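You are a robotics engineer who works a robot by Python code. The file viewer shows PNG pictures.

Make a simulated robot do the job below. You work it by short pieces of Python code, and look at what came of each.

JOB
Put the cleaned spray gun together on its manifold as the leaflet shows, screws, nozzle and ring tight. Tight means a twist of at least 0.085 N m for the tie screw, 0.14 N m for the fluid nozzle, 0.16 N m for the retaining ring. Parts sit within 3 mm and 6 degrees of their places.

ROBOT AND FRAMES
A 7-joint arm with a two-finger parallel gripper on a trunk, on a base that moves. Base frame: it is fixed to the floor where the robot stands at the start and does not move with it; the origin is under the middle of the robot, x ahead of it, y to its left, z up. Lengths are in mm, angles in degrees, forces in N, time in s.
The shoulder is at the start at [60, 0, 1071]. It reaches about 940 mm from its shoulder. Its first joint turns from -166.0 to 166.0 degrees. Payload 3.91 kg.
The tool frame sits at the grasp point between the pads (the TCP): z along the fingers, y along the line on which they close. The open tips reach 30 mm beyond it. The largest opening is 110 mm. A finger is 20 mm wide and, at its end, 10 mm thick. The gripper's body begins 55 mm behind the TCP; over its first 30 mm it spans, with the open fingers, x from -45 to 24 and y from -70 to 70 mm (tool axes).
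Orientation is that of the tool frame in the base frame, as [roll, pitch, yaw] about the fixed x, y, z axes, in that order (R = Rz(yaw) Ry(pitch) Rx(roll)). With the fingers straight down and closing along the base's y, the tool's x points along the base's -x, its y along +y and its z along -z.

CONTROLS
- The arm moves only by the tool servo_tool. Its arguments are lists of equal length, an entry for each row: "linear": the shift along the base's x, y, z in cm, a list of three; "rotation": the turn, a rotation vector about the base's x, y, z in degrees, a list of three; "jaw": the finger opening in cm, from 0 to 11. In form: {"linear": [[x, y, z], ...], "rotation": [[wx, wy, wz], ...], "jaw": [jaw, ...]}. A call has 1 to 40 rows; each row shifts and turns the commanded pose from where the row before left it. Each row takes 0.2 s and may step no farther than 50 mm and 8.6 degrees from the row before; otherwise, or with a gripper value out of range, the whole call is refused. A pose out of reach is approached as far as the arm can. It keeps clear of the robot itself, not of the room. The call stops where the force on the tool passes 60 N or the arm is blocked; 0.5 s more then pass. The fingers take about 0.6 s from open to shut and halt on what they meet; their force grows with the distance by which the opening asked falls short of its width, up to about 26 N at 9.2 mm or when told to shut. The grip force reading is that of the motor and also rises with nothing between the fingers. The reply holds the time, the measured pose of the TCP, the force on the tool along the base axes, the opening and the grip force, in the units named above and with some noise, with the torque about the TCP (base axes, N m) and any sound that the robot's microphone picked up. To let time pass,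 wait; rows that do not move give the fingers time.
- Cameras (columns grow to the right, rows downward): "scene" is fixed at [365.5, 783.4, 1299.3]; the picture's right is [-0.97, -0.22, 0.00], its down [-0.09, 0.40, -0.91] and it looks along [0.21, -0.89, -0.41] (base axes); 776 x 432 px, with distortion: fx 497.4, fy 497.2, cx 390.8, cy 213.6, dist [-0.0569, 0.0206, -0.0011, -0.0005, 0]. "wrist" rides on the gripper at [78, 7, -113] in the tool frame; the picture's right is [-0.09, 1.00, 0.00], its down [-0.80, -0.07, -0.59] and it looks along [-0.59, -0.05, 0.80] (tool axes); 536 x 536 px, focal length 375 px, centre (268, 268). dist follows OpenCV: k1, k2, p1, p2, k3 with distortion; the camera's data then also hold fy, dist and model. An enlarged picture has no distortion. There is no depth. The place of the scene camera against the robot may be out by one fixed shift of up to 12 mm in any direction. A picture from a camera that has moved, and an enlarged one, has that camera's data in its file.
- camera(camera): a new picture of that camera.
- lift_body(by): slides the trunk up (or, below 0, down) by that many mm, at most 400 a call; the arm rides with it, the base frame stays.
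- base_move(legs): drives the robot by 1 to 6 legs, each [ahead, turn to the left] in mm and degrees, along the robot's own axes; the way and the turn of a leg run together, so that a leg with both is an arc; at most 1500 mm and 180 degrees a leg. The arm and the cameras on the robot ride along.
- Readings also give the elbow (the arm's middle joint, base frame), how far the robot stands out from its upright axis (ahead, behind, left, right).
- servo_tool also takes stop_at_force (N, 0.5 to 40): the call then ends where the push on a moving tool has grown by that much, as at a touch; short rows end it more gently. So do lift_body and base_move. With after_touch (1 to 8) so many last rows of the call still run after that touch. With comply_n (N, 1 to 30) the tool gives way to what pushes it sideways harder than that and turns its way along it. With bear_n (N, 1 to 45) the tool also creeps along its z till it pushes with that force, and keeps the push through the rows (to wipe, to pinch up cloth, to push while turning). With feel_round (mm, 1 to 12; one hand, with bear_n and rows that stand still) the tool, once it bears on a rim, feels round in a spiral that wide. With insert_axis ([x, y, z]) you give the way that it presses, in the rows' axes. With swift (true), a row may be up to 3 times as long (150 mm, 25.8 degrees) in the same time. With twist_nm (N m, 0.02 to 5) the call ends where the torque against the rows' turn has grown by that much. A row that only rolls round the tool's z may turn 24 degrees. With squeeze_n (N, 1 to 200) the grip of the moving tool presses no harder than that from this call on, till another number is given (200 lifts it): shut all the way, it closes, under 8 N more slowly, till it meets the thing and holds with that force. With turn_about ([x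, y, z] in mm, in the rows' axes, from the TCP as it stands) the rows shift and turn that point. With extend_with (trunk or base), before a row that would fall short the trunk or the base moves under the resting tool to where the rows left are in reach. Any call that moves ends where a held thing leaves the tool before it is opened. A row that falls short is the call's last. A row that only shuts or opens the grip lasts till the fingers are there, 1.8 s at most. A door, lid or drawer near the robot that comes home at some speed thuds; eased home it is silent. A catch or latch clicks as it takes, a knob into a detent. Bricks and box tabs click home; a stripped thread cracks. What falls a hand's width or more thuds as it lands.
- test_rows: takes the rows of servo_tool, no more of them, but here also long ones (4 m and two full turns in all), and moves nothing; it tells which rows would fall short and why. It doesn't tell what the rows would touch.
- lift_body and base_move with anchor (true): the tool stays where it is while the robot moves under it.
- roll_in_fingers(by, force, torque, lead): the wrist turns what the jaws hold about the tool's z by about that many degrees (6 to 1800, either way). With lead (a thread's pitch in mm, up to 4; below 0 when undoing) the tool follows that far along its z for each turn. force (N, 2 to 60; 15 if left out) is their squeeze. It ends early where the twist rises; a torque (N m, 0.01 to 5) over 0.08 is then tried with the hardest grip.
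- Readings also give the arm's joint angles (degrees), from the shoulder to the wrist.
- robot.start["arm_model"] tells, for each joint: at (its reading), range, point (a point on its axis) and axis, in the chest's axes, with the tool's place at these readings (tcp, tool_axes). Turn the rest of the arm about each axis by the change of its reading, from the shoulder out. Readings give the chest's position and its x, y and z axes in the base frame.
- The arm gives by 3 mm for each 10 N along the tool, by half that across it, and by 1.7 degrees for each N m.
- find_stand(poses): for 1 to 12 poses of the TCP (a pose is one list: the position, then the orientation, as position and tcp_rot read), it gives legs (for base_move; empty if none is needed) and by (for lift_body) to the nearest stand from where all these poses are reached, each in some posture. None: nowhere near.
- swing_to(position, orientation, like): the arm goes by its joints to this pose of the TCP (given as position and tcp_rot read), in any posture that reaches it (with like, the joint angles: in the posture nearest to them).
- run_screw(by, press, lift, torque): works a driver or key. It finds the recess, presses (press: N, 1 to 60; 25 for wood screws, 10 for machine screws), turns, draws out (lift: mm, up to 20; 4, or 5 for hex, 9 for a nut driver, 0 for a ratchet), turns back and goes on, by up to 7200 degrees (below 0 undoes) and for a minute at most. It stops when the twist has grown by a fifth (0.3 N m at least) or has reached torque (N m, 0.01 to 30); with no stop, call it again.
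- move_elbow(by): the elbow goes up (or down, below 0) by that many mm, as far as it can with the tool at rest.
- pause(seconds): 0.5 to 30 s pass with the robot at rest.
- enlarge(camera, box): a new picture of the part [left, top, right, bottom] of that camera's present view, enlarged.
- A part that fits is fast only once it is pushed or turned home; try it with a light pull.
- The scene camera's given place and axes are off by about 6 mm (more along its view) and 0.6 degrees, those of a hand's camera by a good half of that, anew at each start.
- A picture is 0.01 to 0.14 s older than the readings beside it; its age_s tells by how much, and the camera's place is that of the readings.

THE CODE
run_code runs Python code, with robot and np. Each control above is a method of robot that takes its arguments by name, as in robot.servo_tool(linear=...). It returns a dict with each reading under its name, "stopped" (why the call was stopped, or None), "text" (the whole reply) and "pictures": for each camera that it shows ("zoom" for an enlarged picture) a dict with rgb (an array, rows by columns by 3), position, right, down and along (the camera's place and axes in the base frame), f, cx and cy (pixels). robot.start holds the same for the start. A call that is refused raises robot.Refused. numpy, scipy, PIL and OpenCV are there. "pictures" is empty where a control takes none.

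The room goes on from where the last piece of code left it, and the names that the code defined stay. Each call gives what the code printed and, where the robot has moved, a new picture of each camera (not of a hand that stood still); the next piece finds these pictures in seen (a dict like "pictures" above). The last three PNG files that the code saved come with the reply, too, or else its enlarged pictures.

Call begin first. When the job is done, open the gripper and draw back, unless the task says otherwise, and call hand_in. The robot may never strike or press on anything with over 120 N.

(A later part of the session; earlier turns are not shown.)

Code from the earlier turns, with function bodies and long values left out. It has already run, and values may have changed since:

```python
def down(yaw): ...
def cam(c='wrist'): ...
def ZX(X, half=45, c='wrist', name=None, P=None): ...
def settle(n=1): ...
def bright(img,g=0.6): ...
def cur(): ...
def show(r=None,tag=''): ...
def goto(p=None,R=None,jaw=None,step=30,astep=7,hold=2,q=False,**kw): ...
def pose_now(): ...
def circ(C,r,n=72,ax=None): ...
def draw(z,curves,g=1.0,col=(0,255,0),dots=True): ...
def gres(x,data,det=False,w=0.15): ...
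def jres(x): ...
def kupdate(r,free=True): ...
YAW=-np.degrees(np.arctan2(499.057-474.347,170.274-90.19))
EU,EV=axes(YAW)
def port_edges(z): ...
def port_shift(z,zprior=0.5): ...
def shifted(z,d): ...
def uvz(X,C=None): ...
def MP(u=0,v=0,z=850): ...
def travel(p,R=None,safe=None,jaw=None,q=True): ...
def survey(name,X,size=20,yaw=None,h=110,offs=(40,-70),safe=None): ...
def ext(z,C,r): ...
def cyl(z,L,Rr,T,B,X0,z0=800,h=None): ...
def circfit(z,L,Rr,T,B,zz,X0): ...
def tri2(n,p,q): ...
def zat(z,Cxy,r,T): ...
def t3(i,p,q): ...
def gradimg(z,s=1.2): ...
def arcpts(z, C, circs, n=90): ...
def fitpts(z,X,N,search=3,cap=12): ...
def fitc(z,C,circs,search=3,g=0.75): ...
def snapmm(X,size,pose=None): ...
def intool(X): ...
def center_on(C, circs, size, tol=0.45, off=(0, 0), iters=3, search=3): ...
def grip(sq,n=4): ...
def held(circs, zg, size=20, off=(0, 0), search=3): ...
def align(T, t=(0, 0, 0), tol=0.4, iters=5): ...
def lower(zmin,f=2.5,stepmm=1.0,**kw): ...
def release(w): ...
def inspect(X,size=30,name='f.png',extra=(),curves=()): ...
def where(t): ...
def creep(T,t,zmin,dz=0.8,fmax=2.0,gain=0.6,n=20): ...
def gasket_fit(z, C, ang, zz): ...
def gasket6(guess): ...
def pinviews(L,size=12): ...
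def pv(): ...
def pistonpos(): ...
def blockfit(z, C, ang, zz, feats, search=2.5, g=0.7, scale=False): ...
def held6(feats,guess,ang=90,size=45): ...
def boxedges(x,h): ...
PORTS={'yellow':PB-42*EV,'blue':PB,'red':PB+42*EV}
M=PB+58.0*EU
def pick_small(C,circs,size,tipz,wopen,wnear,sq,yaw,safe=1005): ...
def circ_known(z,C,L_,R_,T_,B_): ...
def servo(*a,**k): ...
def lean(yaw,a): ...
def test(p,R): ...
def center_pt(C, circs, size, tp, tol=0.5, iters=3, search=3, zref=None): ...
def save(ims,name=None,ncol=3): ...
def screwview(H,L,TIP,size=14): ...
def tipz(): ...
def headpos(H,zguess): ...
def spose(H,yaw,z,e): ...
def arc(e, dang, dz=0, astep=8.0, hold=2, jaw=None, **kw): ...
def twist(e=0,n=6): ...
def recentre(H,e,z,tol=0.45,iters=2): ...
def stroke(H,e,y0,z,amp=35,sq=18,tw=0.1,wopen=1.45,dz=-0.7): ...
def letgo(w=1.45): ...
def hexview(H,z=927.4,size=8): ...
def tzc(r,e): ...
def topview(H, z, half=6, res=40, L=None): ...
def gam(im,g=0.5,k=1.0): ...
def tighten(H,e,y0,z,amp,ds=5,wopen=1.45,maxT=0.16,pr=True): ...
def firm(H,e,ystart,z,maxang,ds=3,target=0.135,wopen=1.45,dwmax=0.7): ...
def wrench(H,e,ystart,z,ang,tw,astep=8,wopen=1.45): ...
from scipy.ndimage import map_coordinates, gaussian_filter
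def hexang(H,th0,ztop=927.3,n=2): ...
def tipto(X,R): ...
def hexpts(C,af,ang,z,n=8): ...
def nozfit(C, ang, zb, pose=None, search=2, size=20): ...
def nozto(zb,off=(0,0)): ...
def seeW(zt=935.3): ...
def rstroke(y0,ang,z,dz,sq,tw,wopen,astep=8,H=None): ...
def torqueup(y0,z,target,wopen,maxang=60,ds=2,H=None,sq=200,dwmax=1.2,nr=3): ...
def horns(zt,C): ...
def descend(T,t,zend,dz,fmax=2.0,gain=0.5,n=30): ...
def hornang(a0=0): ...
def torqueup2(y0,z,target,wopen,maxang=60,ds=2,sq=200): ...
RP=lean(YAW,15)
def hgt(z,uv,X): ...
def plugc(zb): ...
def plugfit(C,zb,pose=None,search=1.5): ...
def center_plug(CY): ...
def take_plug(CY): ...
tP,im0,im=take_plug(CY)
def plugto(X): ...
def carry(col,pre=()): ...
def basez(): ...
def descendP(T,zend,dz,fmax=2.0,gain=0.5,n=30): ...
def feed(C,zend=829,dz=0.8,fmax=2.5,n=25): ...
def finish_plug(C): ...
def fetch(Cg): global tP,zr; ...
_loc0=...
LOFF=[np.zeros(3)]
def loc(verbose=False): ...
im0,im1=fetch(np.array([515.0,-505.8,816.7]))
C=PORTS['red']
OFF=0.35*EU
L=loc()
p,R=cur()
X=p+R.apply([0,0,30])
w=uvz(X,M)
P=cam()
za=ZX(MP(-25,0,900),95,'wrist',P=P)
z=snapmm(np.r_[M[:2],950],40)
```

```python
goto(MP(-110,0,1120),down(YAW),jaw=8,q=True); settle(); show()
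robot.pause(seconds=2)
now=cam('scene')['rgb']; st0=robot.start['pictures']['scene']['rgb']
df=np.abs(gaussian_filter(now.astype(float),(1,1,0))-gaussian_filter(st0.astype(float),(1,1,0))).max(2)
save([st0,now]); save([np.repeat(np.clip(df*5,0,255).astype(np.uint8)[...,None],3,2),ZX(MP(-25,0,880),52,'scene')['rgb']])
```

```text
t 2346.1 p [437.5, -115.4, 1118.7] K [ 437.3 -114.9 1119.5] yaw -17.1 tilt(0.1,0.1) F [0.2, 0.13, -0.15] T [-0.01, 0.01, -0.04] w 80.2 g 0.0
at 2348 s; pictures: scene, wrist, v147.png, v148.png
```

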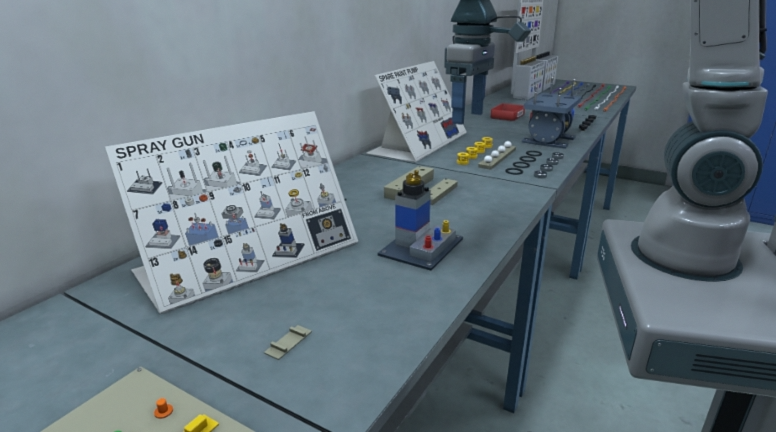

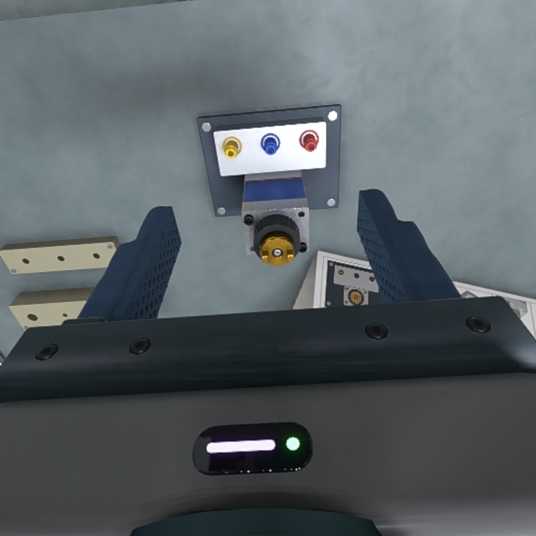

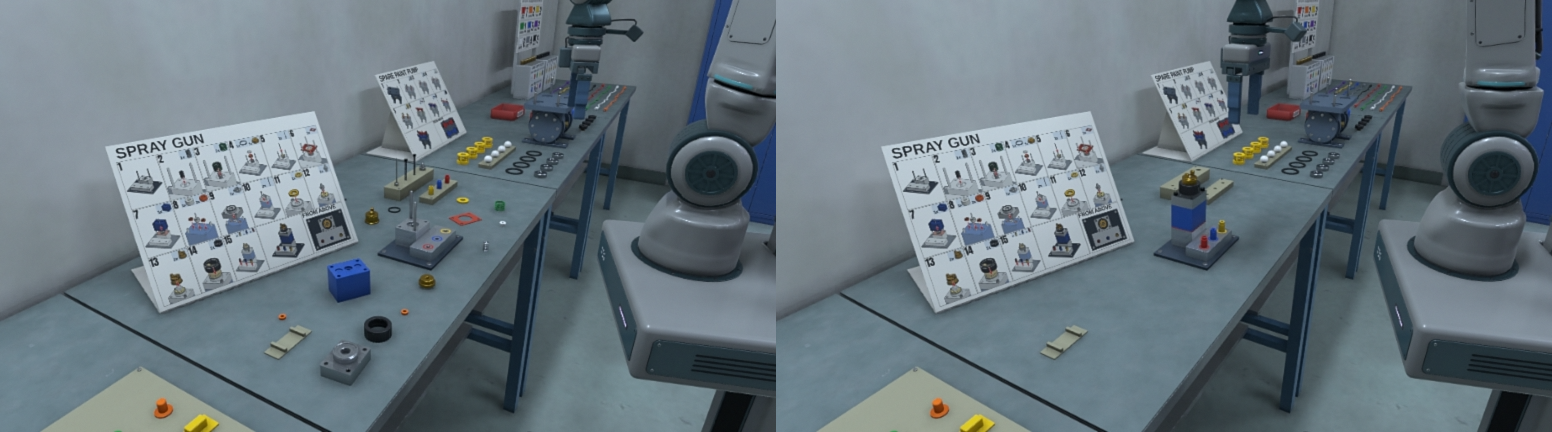

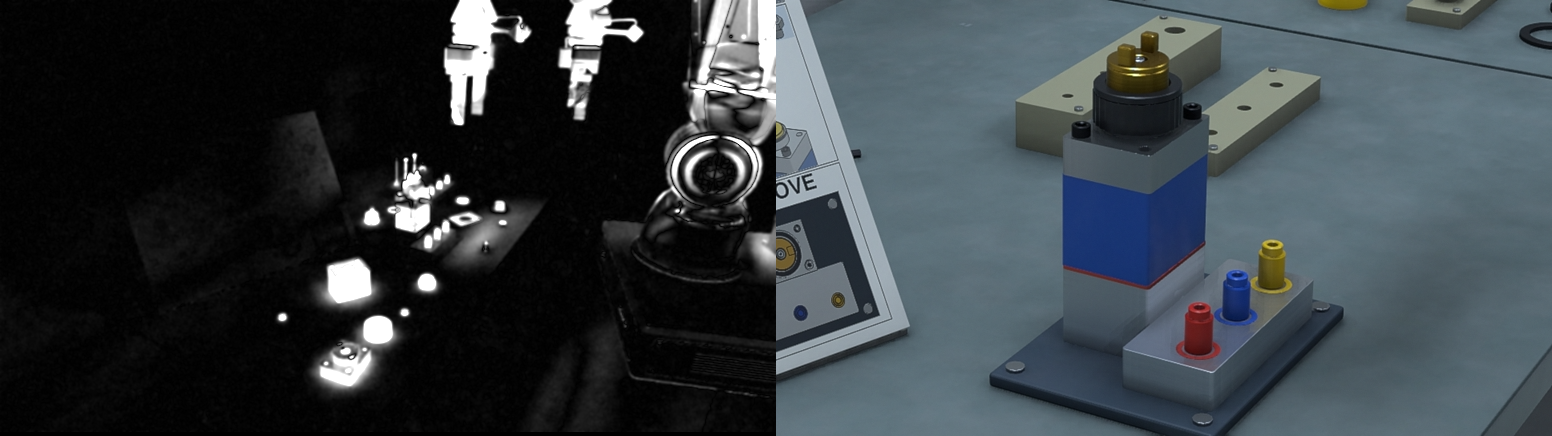

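Request:
hand_in()

```text
Handed in.
```

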